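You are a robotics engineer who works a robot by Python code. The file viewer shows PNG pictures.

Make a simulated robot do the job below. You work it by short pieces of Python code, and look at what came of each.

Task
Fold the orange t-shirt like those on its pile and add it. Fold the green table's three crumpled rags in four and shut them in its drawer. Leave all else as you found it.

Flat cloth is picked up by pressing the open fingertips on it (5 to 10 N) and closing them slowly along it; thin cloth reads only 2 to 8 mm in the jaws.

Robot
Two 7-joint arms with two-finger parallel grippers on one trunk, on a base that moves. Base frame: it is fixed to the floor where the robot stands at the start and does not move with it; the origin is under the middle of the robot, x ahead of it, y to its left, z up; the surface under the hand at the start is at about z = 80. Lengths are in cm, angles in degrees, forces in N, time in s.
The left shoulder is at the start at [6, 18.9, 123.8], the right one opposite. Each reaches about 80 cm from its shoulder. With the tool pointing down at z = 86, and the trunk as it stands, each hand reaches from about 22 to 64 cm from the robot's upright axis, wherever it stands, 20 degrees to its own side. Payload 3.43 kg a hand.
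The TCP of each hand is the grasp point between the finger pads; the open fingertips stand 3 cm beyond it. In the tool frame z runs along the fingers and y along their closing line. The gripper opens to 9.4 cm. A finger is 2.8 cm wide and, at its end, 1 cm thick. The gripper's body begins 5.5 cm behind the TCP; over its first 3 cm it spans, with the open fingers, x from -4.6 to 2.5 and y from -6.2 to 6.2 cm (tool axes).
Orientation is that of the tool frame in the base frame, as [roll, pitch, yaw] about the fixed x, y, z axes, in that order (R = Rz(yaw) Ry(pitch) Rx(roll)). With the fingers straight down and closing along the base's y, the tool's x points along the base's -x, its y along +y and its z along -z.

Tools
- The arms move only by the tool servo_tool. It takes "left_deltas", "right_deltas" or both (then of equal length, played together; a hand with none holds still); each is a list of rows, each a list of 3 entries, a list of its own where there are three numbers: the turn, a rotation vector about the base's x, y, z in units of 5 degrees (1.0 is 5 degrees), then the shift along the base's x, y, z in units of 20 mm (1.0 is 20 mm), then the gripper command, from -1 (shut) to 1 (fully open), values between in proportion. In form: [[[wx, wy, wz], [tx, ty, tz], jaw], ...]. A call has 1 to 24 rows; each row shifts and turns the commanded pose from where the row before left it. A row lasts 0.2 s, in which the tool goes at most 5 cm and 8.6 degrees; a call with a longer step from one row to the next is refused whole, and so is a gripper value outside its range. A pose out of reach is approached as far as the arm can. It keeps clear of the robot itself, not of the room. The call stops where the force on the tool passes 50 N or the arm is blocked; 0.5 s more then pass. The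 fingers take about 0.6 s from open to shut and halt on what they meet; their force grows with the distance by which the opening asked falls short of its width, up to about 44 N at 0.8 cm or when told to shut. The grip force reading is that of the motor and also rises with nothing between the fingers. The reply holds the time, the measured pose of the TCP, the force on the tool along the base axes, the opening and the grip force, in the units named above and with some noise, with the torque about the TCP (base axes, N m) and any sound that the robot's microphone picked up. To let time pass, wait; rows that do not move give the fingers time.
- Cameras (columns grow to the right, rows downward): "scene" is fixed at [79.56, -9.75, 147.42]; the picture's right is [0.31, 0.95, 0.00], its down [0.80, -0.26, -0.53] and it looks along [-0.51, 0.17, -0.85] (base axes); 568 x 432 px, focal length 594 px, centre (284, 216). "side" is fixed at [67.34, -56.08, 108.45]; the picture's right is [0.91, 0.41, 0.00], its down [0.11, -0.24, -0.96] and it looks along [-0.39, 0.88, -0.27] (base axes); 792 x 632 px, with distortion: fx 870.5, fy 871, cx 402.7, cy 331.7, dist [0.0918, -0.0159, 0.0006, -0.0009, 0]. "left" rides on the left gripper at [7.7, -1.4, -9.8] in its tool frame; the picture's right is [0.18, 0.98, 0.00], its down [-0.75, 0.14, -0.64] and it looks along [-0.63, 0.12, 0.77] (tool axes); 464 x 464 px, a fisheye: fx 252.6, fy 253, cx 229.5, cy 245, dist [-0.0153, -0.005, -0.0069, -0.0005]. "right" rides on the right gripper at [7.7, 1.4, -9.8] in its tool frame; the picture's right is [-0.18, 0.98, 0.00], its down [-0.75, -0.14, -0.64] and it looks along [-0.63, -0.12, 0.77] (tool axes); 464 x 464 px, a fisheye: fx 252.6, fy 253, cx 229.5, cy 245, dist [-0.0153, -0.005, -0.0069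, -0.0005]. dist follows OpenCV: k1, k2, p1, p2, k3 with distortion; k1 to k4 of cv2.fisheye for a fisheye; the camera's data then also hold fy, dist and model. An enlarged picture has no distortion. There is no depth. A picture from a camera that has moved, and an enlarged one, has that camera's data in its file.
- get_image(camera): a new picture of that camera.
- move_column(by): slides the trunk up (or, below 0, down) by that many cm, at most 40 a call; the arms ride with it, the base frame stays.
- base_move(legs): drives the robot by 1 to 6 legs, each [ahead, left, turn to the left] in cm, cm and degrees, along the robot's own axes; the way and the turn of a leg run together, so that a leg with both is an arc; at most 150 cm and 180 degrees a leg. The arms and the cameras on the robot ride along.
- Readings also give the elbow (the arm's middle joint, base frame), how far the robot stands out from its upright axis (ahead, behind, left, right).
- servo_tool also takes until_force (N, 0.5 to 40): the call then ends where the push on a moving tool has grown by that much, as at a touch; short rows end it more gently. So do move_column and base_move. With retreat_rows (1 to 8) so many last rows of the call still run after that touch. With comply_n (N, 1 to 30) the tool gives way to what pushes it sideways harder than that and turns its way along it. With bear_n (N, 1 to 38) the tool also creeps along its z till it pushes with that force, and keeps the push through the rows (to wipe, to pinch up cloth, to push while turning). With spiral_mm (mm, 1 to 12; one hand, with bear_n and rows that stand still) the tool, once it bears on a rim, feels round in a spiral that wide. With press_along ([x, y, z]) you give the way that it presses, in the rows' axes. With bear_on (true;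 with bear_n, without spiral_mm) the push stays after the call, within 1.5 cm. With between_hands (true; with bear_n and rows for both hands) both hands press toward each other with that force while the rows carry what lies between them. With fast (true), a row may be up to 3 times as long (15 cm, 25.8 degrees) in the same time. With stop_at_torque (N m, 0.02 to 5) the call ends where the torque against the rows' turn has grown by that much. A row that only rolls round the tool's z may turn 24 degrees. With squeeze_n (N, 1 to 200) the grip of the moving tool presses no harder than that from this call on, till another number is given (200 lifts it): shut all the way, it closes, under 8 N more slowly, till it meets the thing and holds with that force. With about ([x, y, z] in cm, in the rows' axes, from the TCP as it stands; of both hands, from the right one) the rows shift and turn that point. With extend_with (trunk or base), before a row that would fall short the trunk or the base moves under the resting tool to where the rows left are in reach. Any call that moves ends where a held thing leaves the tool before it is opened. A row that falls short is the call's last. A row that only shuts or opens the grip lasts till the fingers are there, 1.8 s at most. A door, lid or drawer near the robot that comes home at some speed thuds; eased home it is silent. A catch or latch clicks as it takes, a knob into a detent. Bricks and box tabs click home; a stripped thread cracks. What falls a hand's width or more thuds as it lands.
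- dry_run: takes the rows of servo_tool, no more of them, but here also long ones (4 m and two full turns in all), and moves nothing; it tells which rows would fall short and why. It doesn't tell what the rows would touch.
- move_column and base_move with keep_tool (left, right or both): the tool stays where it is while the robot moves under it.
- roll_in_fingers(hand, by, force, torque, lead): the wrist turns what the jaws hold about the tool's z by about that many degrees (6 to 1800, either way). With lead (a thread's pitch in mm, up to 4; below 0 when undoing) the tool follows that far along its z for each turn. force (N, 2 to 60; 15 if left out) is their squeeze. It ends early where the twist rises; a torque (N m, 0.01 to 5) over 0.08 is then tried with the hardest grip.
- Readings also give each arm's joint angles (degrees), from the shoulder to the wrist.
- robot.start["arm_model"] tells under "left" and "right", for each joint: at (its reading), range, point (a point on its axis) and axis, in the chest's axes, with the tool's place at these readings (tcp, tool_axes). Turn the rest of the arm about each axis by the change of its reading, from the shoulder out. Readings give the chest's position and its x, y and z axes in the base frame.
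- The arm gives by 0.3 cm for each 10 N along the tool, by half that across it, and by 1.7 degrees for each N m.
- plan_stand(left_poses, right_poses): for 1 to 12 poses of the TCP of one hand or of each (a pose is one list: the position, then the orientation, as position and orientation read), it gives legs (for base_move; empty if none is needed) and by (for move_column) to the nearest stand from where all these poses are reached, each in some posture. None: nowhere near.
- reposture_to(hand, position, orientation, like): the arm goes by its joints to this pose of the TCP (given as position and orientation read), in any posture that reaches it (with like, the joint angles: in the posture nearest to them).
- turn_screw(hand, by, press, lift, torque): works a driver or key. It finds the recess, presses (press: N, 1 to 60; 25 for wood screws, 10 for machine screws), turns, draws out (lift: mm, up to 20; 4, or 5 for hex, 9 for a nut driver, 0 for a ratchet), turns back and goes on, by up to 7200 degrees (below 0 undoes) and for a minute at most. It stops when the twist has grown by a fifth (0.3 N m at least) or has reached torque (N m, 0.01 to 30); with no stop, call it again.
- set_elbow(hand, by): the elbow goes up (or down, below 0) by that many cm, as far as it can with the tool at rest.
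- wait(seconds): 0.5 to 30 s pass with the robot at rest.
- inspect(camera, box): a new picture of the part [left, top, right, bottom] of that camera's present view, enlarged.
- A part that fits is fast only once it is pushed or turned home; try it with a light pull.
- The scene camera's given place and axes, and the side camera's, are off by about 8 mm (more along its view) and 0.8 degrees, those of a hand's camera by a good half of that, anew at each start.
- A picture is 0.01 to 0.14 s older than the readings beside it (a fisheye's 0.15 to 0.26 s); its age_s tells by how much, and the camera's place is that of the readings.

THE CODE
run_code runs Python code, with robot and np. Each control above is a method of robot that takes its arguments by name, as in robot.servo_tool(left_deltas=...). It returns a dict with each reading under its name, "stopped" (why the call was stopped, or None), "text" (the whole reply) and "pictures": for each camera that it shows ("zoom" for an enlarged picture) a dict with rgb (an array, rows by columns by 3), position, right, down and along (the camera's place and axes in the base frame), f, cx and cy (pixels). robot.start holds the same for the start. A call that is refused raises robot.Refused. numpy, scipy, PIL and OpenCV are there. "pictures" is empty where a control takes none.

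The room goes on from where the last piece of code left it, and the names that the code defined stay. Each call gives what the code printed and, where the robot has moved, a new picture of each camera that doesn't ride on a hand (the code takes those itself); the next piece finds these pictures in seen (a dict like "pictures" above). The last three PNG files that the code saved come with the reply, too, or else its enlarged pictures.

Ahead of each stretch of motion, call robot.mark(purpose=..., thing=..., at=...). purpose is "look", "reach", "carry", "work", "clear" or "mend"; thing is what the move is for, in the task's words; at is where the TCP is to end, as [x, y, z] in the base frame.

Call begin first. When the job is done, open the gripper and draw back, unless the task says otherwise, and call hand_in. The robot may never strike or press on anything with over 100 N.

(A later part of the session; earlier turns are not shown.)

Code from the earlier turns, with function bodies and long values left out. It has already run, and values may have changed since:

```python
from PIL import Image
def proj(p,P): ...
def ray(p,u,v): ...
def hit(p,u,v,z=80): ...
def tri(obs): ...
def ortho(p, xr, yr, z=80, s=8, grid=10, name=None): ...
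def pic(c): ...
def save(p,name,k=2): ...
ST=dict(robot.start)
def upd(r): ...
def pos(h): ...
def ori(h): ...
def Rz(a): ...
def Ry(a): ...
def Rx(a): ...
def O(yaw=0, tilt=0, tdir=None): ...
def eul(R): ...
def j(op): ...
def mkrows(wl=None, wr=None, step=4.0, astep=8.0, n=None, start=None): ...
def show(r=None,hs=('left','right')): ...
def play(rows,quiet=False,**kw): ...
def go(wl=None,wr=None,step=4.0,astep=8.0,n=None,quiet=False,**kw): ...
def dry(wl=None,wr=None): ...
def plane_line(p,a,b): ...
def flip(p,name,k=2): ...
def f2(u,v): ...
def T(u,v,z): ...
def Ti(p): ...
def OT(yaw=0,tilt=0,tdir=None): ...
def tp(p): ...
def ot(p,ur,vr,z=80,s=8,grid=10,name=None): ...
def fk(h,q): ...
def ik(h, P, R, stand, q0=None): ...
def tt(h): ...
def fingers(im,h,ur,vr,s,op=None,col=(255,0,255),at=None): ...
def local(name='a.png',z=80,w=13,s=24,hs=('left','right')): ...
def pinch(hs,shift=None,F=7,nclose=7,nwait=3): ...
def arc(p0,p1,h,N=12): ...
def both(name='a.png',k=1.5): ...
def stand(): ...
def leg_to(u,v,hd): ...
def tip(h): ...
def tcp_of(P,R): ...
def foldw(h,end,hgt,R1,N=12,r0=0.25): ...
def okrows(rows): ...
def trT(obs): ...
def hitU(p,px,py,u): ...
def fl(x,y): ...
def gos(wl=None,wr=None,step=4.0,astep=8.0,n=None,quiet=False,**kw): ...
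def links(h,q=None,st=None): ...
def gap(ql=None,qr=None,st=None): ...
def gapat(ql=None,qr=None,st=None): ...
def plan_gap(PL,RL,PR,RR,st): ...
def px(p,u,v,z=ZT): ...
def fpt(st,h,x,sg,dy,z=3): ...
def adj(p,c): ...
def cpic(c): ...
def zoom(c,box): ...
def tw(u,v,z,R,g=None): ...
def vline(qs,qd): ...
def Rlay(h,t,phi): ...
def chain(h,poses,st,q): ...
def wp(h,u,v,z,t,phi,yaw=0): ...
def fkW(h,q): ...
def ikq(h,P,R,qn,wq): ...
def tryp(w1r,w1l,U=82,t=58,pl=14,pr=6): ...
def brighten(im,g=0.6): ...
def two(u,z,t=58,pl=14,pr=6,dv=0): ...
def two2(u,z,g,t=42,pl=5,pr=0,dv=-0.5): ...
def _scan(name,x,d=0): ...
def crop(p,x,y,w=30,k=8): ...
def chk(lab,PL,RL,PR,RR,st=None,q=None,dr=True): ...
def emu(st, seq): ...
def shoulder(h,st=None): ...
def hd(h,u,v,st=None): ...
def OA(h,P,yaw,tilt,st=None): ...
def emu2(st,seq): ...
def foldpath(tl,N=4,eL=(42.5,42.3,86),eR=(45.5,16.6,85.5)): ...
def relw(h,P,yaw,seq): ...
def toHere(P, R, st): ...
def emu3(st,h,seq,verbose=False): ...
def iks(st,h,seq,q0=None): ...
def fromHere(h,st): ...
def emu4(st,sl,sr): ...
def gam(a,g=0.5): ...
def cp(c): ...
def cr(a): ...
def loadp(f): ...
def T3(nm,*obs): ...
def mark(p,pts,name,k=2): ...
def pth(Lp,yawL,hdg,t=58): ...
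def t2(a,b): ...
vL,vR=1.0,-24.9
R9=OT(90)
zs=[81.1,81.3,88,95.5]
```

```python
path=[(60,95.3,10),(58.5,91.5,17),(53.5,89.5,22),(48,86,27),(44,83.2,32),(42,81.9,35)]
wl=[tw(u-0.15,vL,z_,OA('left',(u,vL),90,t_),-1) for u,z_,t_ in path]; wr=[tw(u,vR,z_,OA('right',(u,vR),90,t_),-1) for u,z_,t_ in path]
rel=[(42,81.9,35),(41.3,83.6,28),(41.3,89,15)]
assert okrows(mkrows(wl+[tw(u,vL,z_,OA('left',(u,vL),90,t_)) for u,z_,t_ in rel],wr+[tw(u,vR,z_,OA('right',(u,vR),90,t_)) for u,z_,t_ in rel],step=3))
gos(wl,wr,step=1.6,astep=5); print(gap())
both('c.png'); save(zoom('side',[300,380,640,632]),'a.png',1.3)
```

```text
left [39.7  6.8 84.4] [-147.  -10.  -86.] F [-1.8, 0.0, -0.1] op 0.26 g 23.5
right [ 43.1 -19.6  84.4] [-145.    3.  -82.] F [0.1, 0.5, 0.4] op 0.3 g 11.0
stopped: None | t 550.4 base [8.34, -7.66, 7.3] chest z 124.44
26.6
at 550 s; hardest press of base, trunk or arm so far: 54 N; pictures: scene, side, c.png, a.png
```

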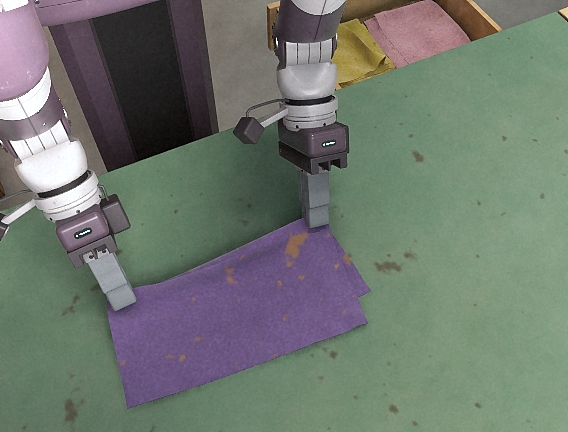

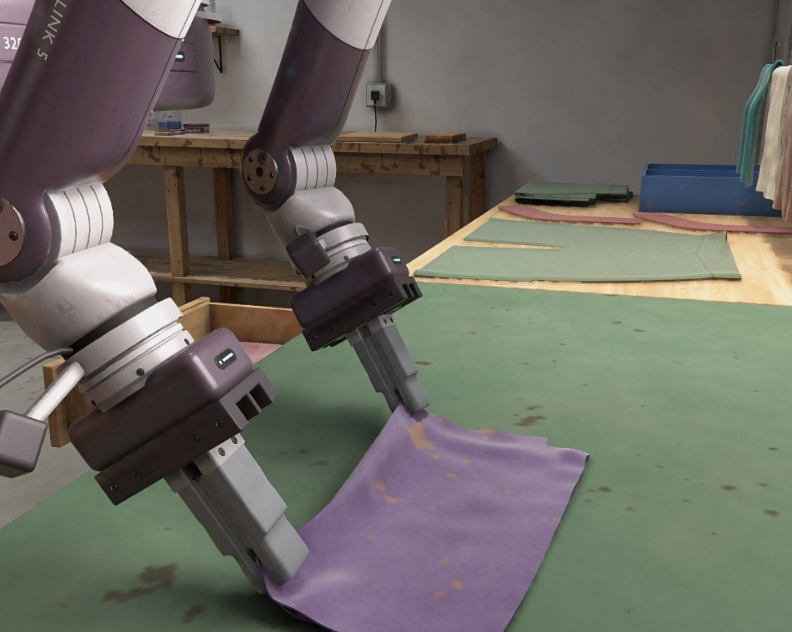

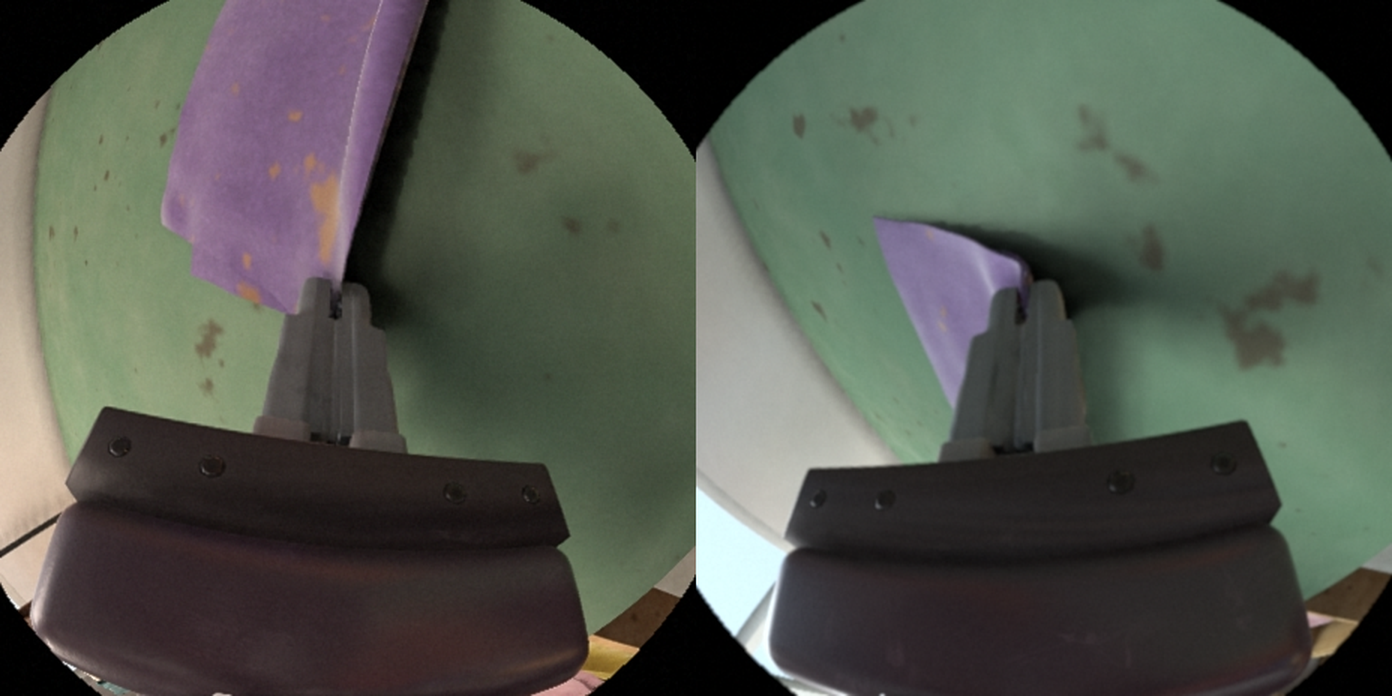

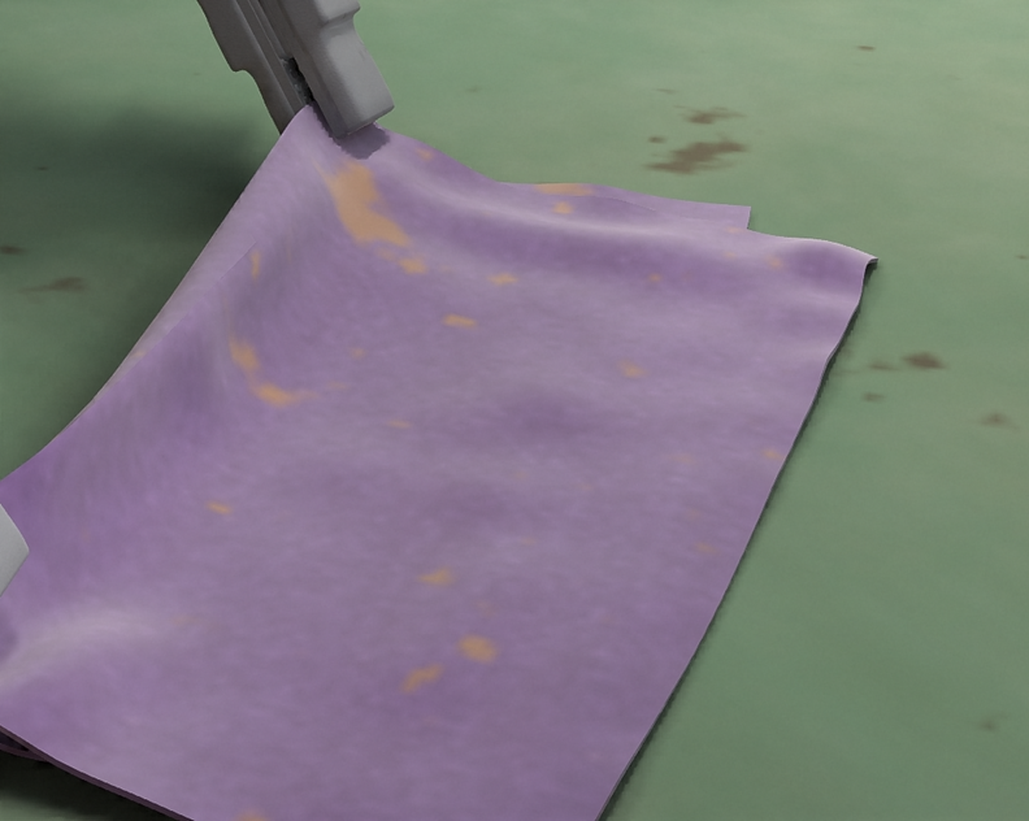

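```python
robot.mark(purpose='clear',thing='purple rag',at=T(41.3,vR,92).tolist())
rel=[(42,81.9,35),(41.3,83.6,28),(41.3,89,15)]
wl=[tw(u-0.15,vL,z_,OA('left',(u,vL),90,t_),j(2.4)) for u,z_,t_ in rel]; wr=[tw(u,vR,z_,OA('right',(u,vR),90,t_),j(2.4)) for u,z_,t_ in rel]
wl2=[tw(40,12,93,OA('left',(40,12),40,15),j(3)),tw(39,26,95,OA('left',(39,26),-20,15),j(3))]
wr2=[tw(44,-19,90,OA('right',(44,-19),45,4),j(4.5)),tw(47.3,-12.2,87.5,OT(0),j(5.6))]
assert okrows(mkrows(wl+wl2,wr+wr2,step=3))
gos(wl,wr,step=2,astep=6,n=[3,2,2])
Qs=cp('scene'); save(zoom('side',[300,380,640,632]),'b.png',1.3)
robot.mark(purpose='reach',thing='purple rag',at=T(47.3,-12.2,83.6).tolist())
gos(wl2,wr2,step=3.5,astep=8); print(gap(),ST['left_joint angles'],ST['right_joint angles'])
local('a.png',z=80.8,w=18,s=24,hs=('right',)); Image.fromarray(ot(Qs,(36,62),(-30,8),z=80.8,s=24,grid=2)).save('c.png')
```

```text
right hand would fall short: row 15, 18, 19 (row 15: the arm can't take that pose from this posture; short by 0.8 cm and 5.0 degrees; another posture of the arm reaches the last pose; with extend_with the robot looks for a place from which the rows are in reach)
Traceback (most recent call last):
  File "code231", line 6, in <module>
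    assert okrows(mkrows(wl+wl2,wr+wr2,step=3))
           ~~~~~~^^^^^^^^^^^^^^^^^^^^^^^^^^^^^^
AssertionError
at 550 s; hardest press of base, trunk or arm so far: 54 N; pictures: scene, side
```

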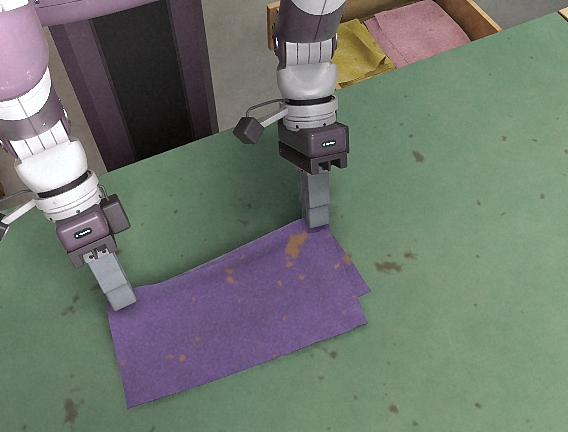

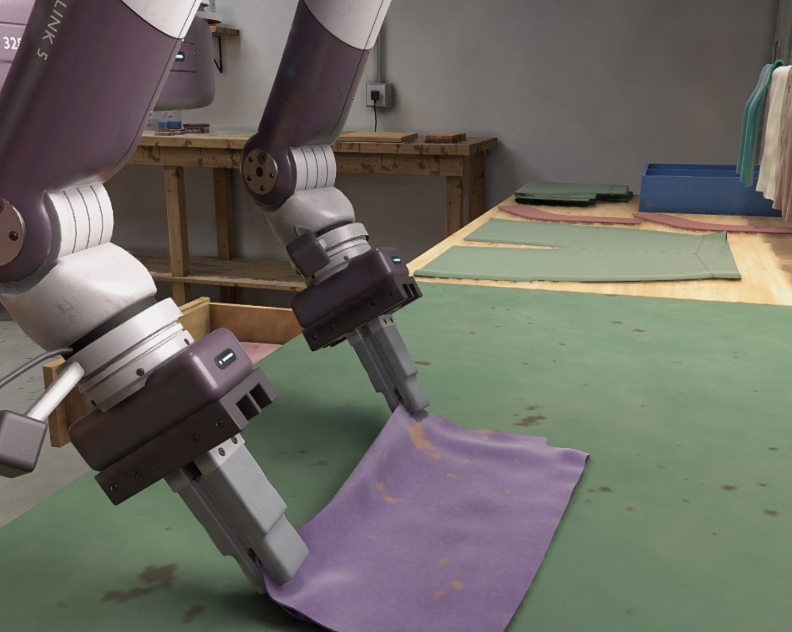

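```python
relr=[(42,81.9,35),(41.3,83.6,28),(42,88.5,10)]
wr=[tw(u,vR,z_,OA('right',(u,vR),90,t_),j(2.4)) for u,z_,t_ in relr]
wl2=[tw(40.5,5,91,OA('left',(40.5,5),75,16),j(3)),tw(40,14,93,OA('left',(40,14),30,18),j(3)),tw(39,26,95,OA('left',(39,26),-20,20),j(3))]
wr2=[tw(43.5,vR,90,OT(90),j(3)),tw(45,-19,90,OT(45),j(4.5)),tw(47.3,-12.2,87.5,OT(0),j(5.6))]
assert okrows(mkrows(wl+wl2,wr+wr2,step=3))
robot.mark(purpose='clear',thing='purple rag',at=T(42,vR,91.5).tolist())
gos(wl,wr,step=2,astep=6,n=[3,2,2])
Qs=cp('scene'); save(zoom('side',[300,380,640,632]),'b.png',1.3)
robot.mark(purpose='reach',thing='purple rag',at=T(47.3,-12.2,83.6).tolist())
gos(wl2,wr2,step=3.5,astep=8); print(gap(),ST['left_joint angles'],ST['right_joint angles'])
local('a.png',z=80.8,w=18,s=24,hs=('right',)); Image.fromarray(ot(Qs,(36,62),(-30,8),z=80.8,s=24,grid=2)).save('c.png')
```

```text
left [39.8  6.6 92. ] [-166.   -5.  -83.] F [-1.6, 0.6, -0.1] op 2.41 g 0.1
right [ 44.4 -19.3  91.4] [-170.    1.  -82.] F [-0.2, 0.2, -0.2] op 2.41 g 0.0
stopped: None | t 553.2 base [8.34, -7.66, 7.3] chest z 124.47
left [34.5 30.1 97.8] [165.  12. 166.] F [-1.2, 0.1, 0.1] op 3.0 g 0.0
right [48.5 -5.9 90.5] [ 180.    0. -172.] F [-0.1, 0.2, -0.3] op 5.7 g 0.1
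stopped: None | t 557.7 base [8.34, -7.66, 7.3] chest z 124.45
34.7 [32.2, 14.6, 47.0, 120.6, -1.2, -22.0, -51.0] [-24.6, 45.5, 28.8, 92.3, 0.2, 13.3, 24.2]
at 558 s; hardest press of base, trunk or arm so far: 54 N; pictures: scene, side, b.png, a.png, c.png
```

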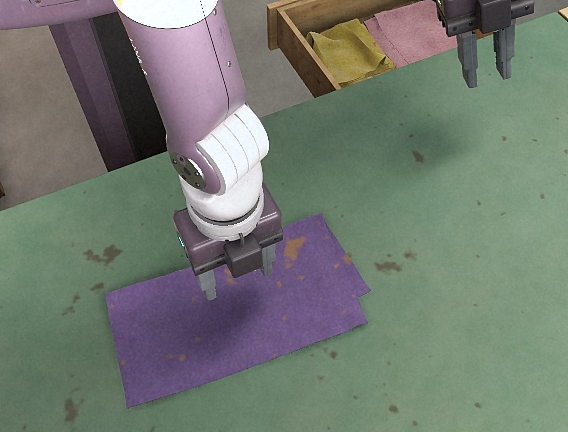

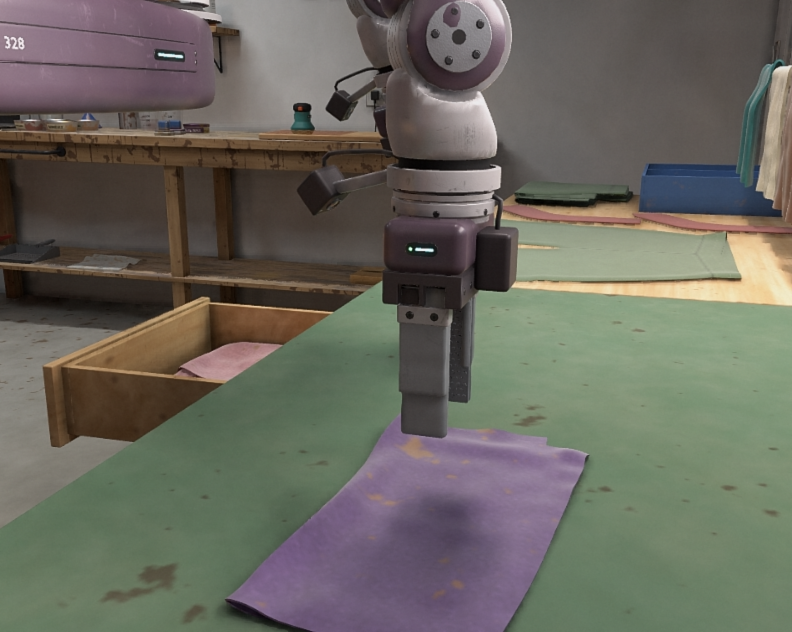

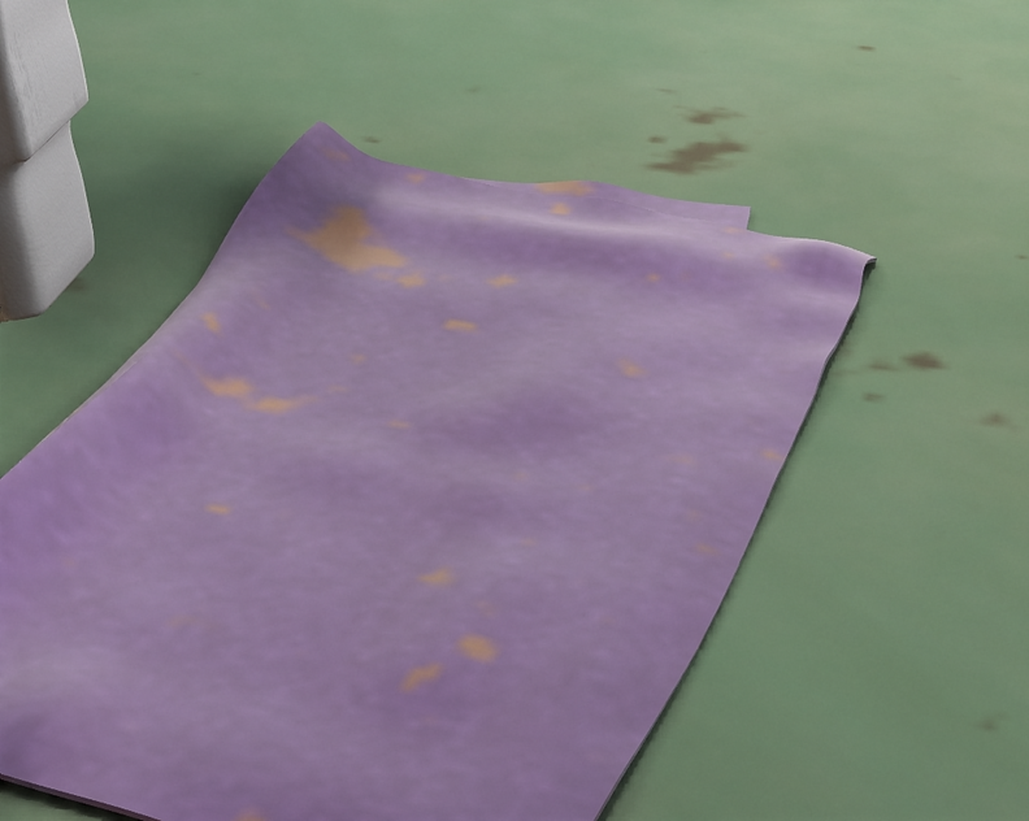

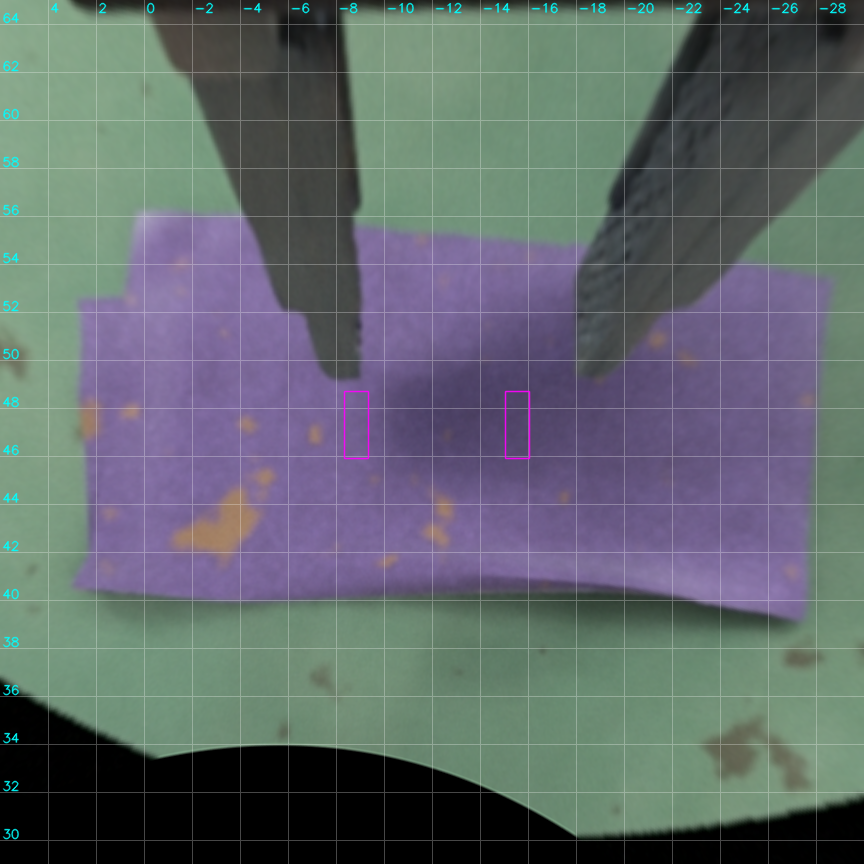

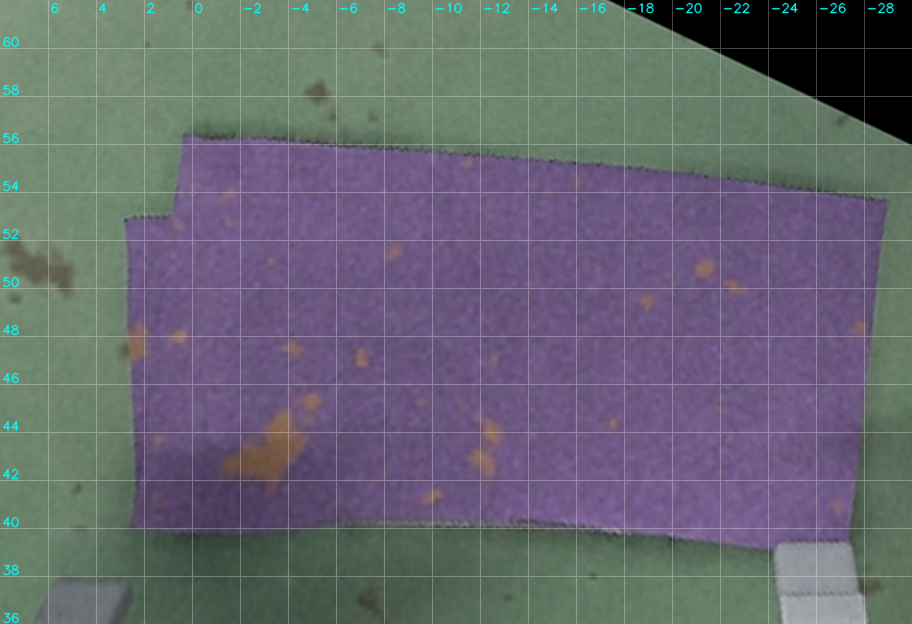

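```python
RP=OT(-2)
gos(None,[tw(46.7,-11.7,82.0,RP,j(5.6)),tw(46.7,-11.7,80.9,RP,j(5.6))],step=2.5,n=[3,2])
robot.mark(purpose='work',thing='purple rag',at=T(46.7,-11.7,99).tolist())
r=pinch(['right'],F=7,nclose=7,nwait=2); print(Ti(tip('right')))
save(pic('right'),'a.png',1.5); save(zoom('side',[260,380,640,632]),'b.png',1.3)
```

```text
right [47.8 -5.4 83.9] [-180.   -0. -174.] F [-0.1, 0.0, -0.2] op 5.7 g 0.0
stopped: None | t 559.0 base [8.34, -7.66, 7.3] chest z 124.45
right [47.8 -5.4 83.6] [ 180.    0. -174.] F [-0.3, 0.0, 9.1] op 0.93 g 43.5
stopped: None | t 562.7 base [8.34, -7.66, 7.3] chest z 124.45
[ 46.72416909 -11.60657992  80.59003655]
at 563 s; hardest press of base, trunk or arm so far: 54 N; pictures: scene, side, a.png, b.png
```

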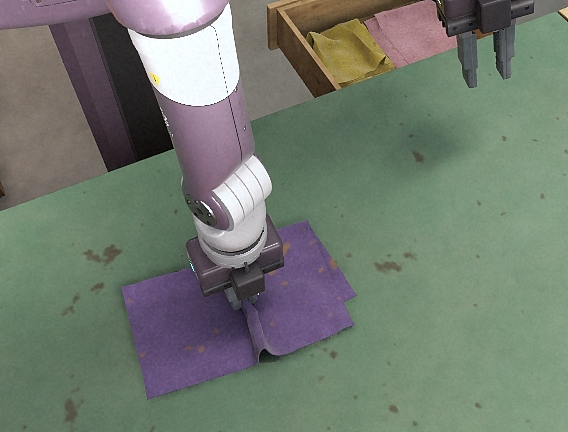

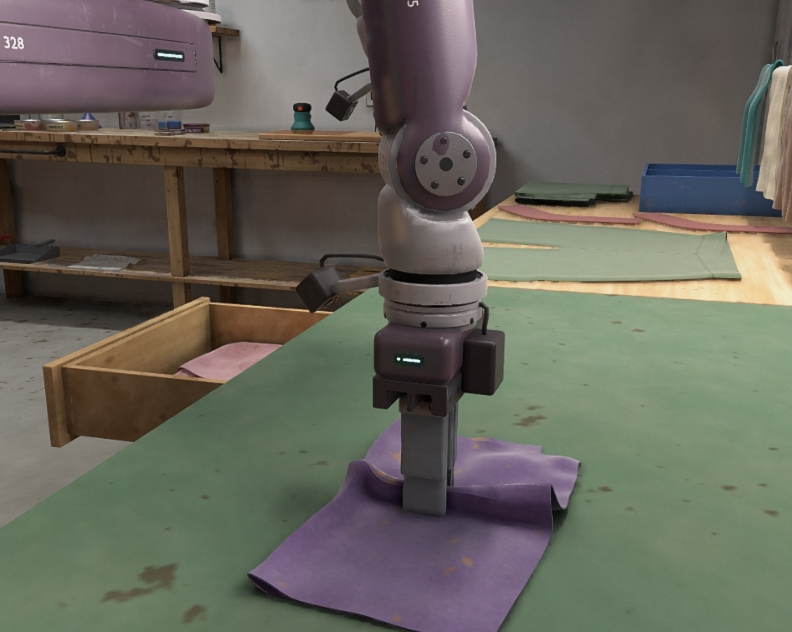

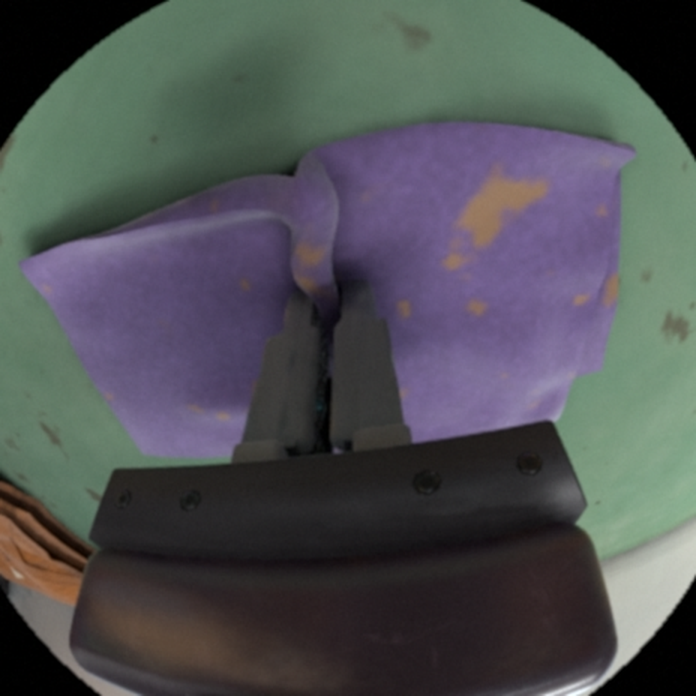

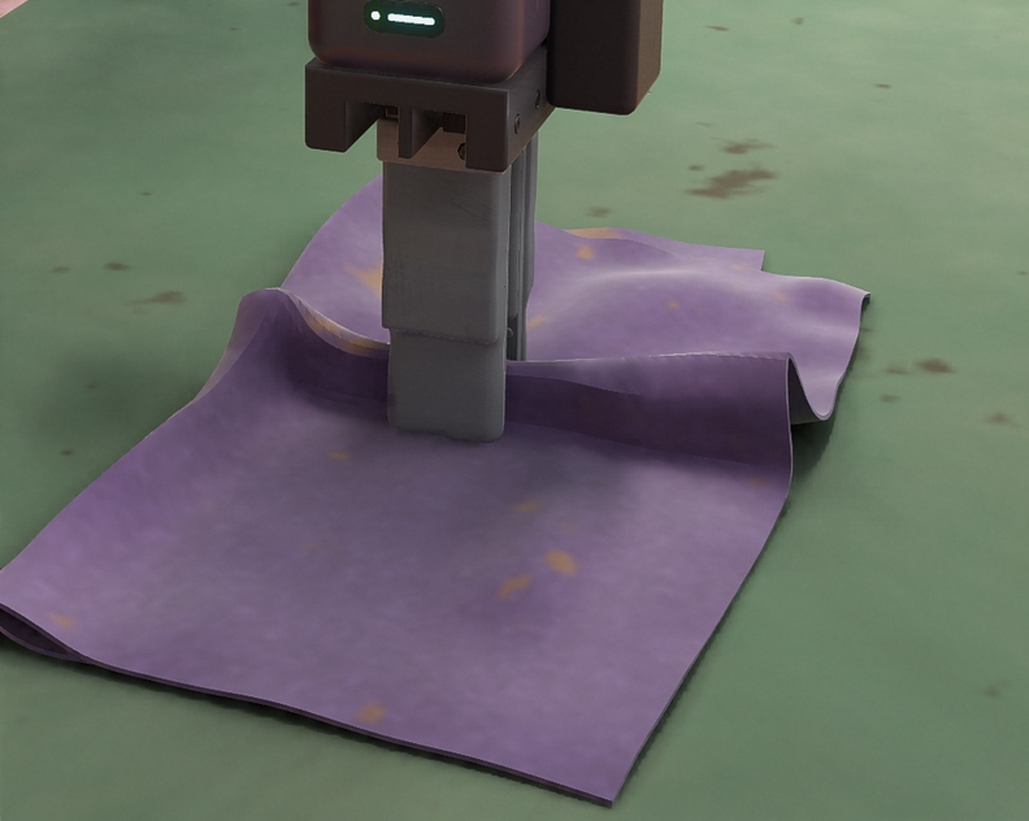

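```python
gos(None,[tw(46.7,-11.7,81.3,RP,-1),tw(46.7,-11.7,88,RP,-1),tw(46.7,-11.7,97,RP,-1)],step=1.5,n=[2,4,5])
save(pic('right'),'a.png',1.5); save(zoom('side',[280,240,600,560]),'b.png',1.3)
```

```text
right [47.8 -5.5 99.8] [-180.   -0. -174.] F [0.0, 0.0, -0.5] op 0.89 g 44.4
stopped: None | t 565.8 base [8.34, -7.66, 7.3] chest z 124.44
at 566 s; hardest press of base, trunk or arm so far: 54 N; pictures: scene, side, a.png, b.png
```

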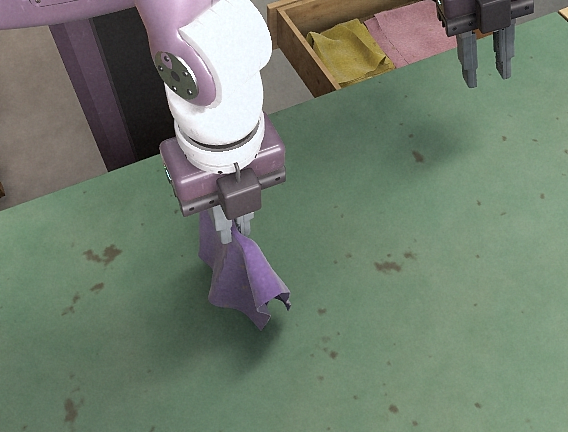

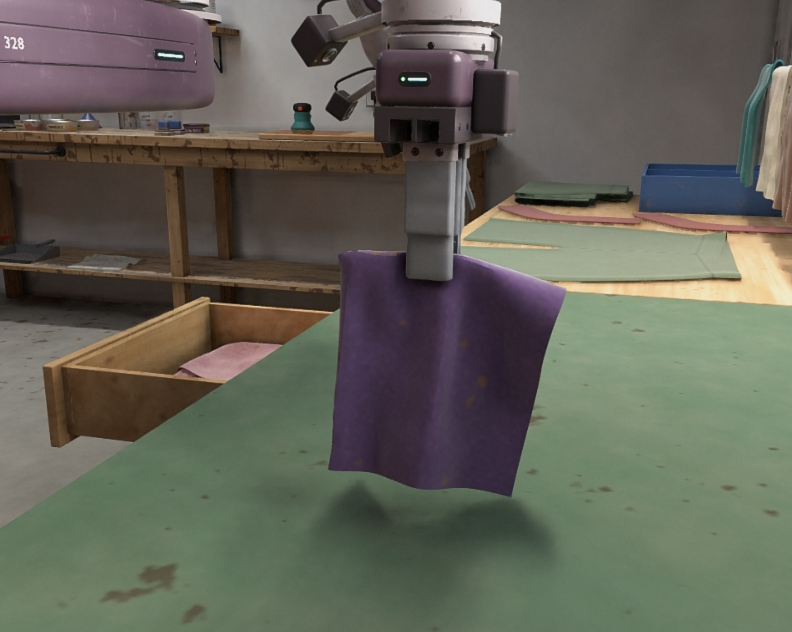

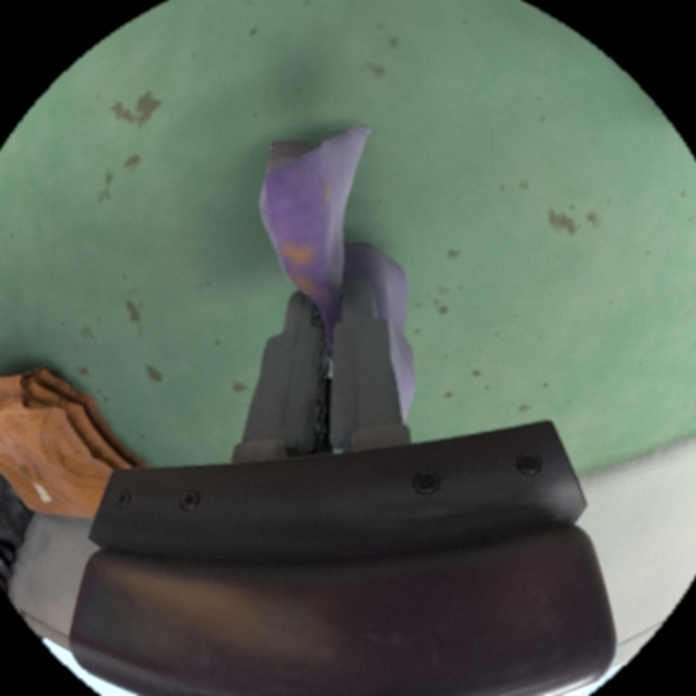

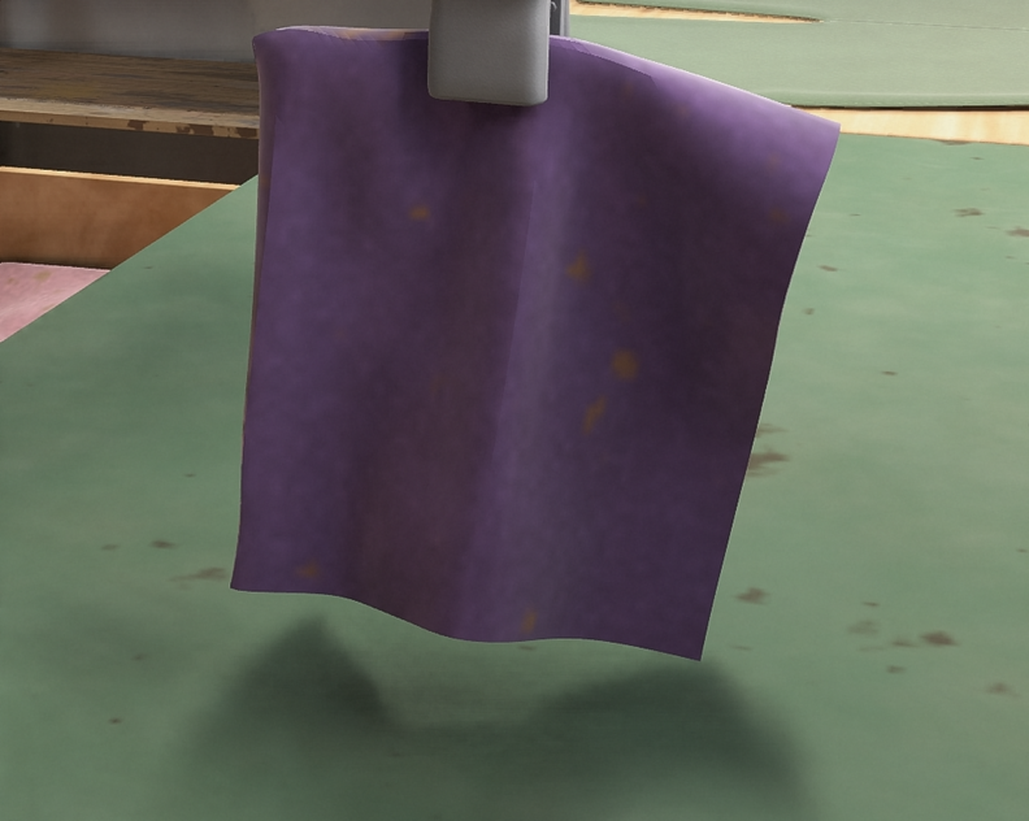

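```python
robot.mark(purpose='carry',thing='purple rag',at=T(2,43,74).tolist())
r=upd(robot.base_move(legs=[leg_to(-5,-2,60)])); show(r); print(stand(),Ti(tip('left')),Ti(tip('right')))
R9=OT(90)
gos(None,[tw(14.5,43,96.5,R9,-1)],step=2.2,astep=5)
r=upd(robot.move_column(by=-9)); show(r); print(Ti(tip('right')))
pr=pic('right'); save(pr,'a.png',1.5); save(zoom('side',[150,200,430,424]),'b.png',1.3)
Image.fromarray(np.hstack([ot(pr,(-10,24),(28,58),z=z_,s=20,grid=2) for z_ in (75.5,68.3)])).save('c.png')
```

```text
left [-24.2  39.   97.7] [ 165.   12. -134.] F [-0.8, -0.8, 0.1] op 3.0 g 0.1
right [13.4 32.6 99.8] [-180.   -0. -115.] F [-0.2, -0.3, -0.6] op 0.96 g 43.5
stopped: None | t 569.7 base [-4.43, -2.71, 67.0] chest z 124.47
[ -4.74582672  -2.10858454  59.5        124.47      ] [-18.8526001   42.86533481  94.91410456] [17.52573127 30.56040239 96.79007768]
right [ 8.7 44.5 99.5] [-180.    0.  -82.] F [-0.4, -0.1, -0.3] op 0.96 g 44.2
stopped: None | t 571.7 base [-4.43, -2.71, 67.0] chest z 124.46
left [-24.1  39.   88.8] [ 164.   12. -134.] F [-0.8, -0.9, -0.2] op 3.0 g 0.0
right [ 8.8 44.4 90.6] [-180.    0.  -82.] F [-0.2, -0.1, -0.5] op 0.96 g 44.0
stopped: None | t 573.4 base [-4.43, -2.71, 67.0] chest z 115.53
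[14.50940058 42.90388436 87.55000457]
at 574 s; hardest press of base, trunk or arm so far: 54 N; pictures: scene, side, a.png, b.png, c.png
```

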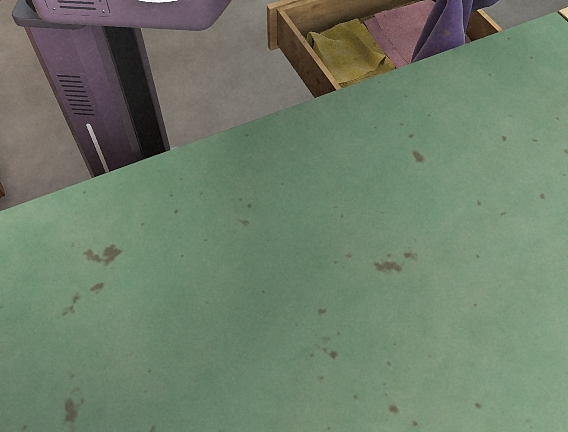

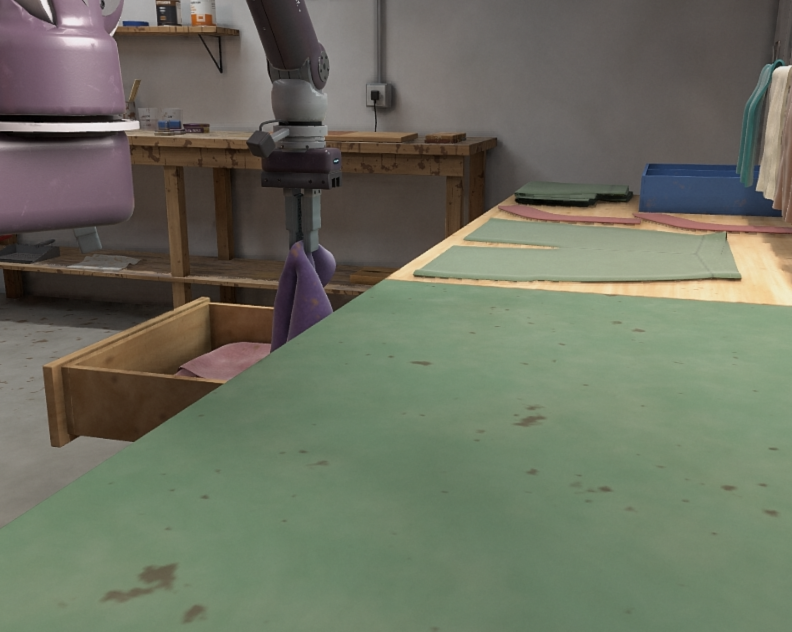

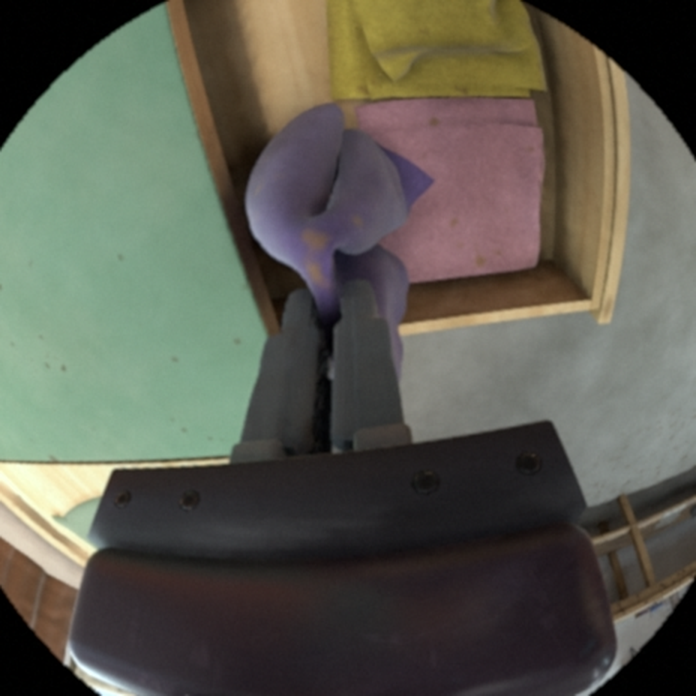

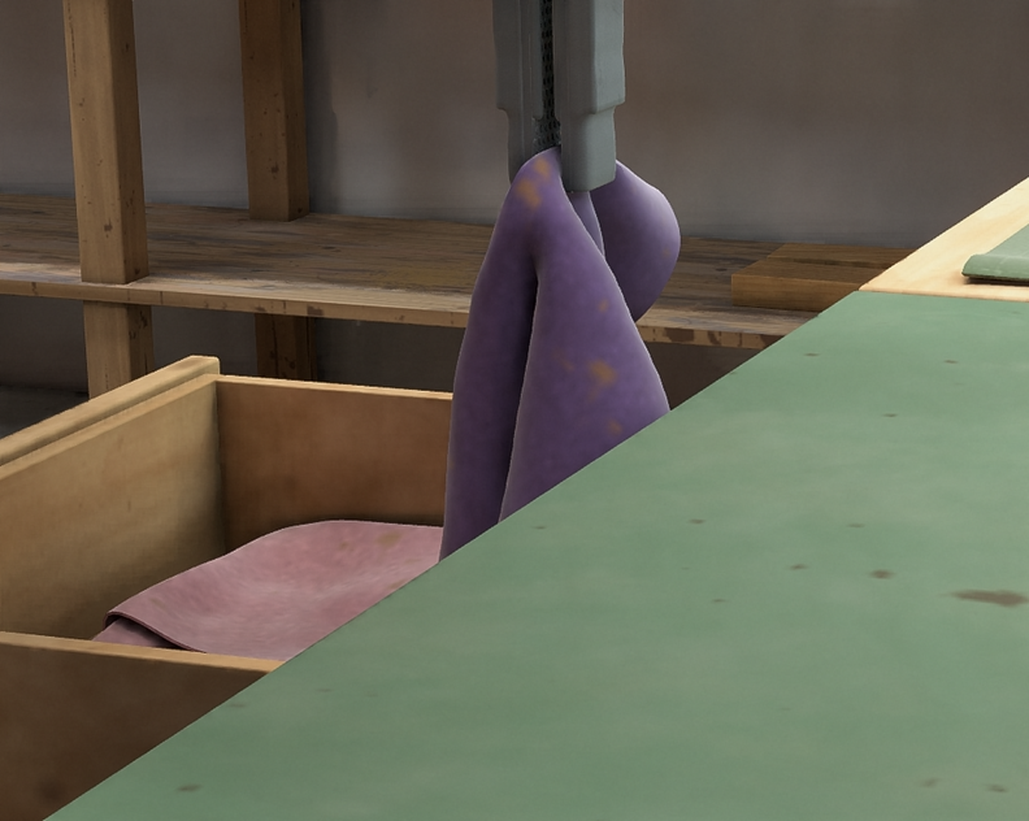

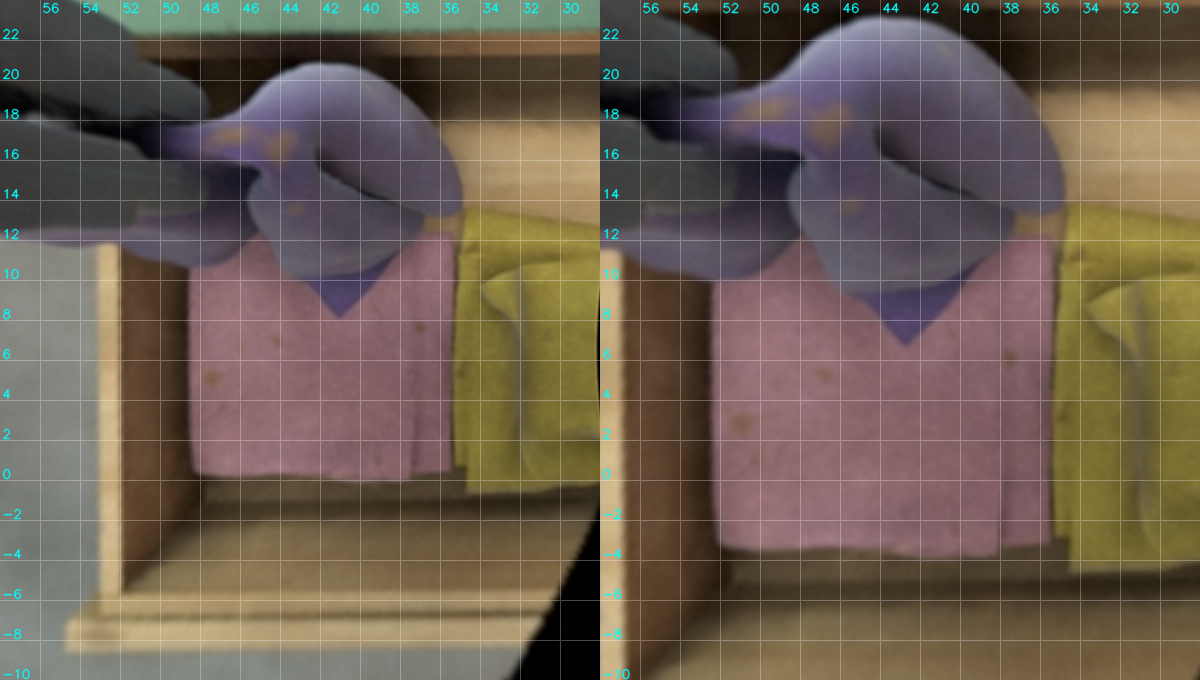

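```python
save(zoom('scene',[390,0,500,80]),'a.png',1.7); z=zoom('right',[140,50,320,230]); save(z,'b.png',2)
zl=pic('left'); save(zl,'c.png',1.8)
print(ST['right_joint angles'])
for t_ in (20,30):
    print(t_,emu4(stand(),None,[((15,43,85),OT(90,t_*0.6,0)),((16,43,81),OT(90,t_,0)),((11,43,78.5),OT(90,t_,0)),((6,43,75),OT(90,t_*0.7,0)),((3,43,70.5),OT(90,t_*0.6,0))])[:200])
```

```text
[-30.5, 51.4, 14.4, 71.9, -0.2, 42.1, 0.1]
20 ok
30 ok
at 574 s; hardest press of base, trunk or arm so far: 54 N; pictures: scene, side, a.png, b.png, c.png
```

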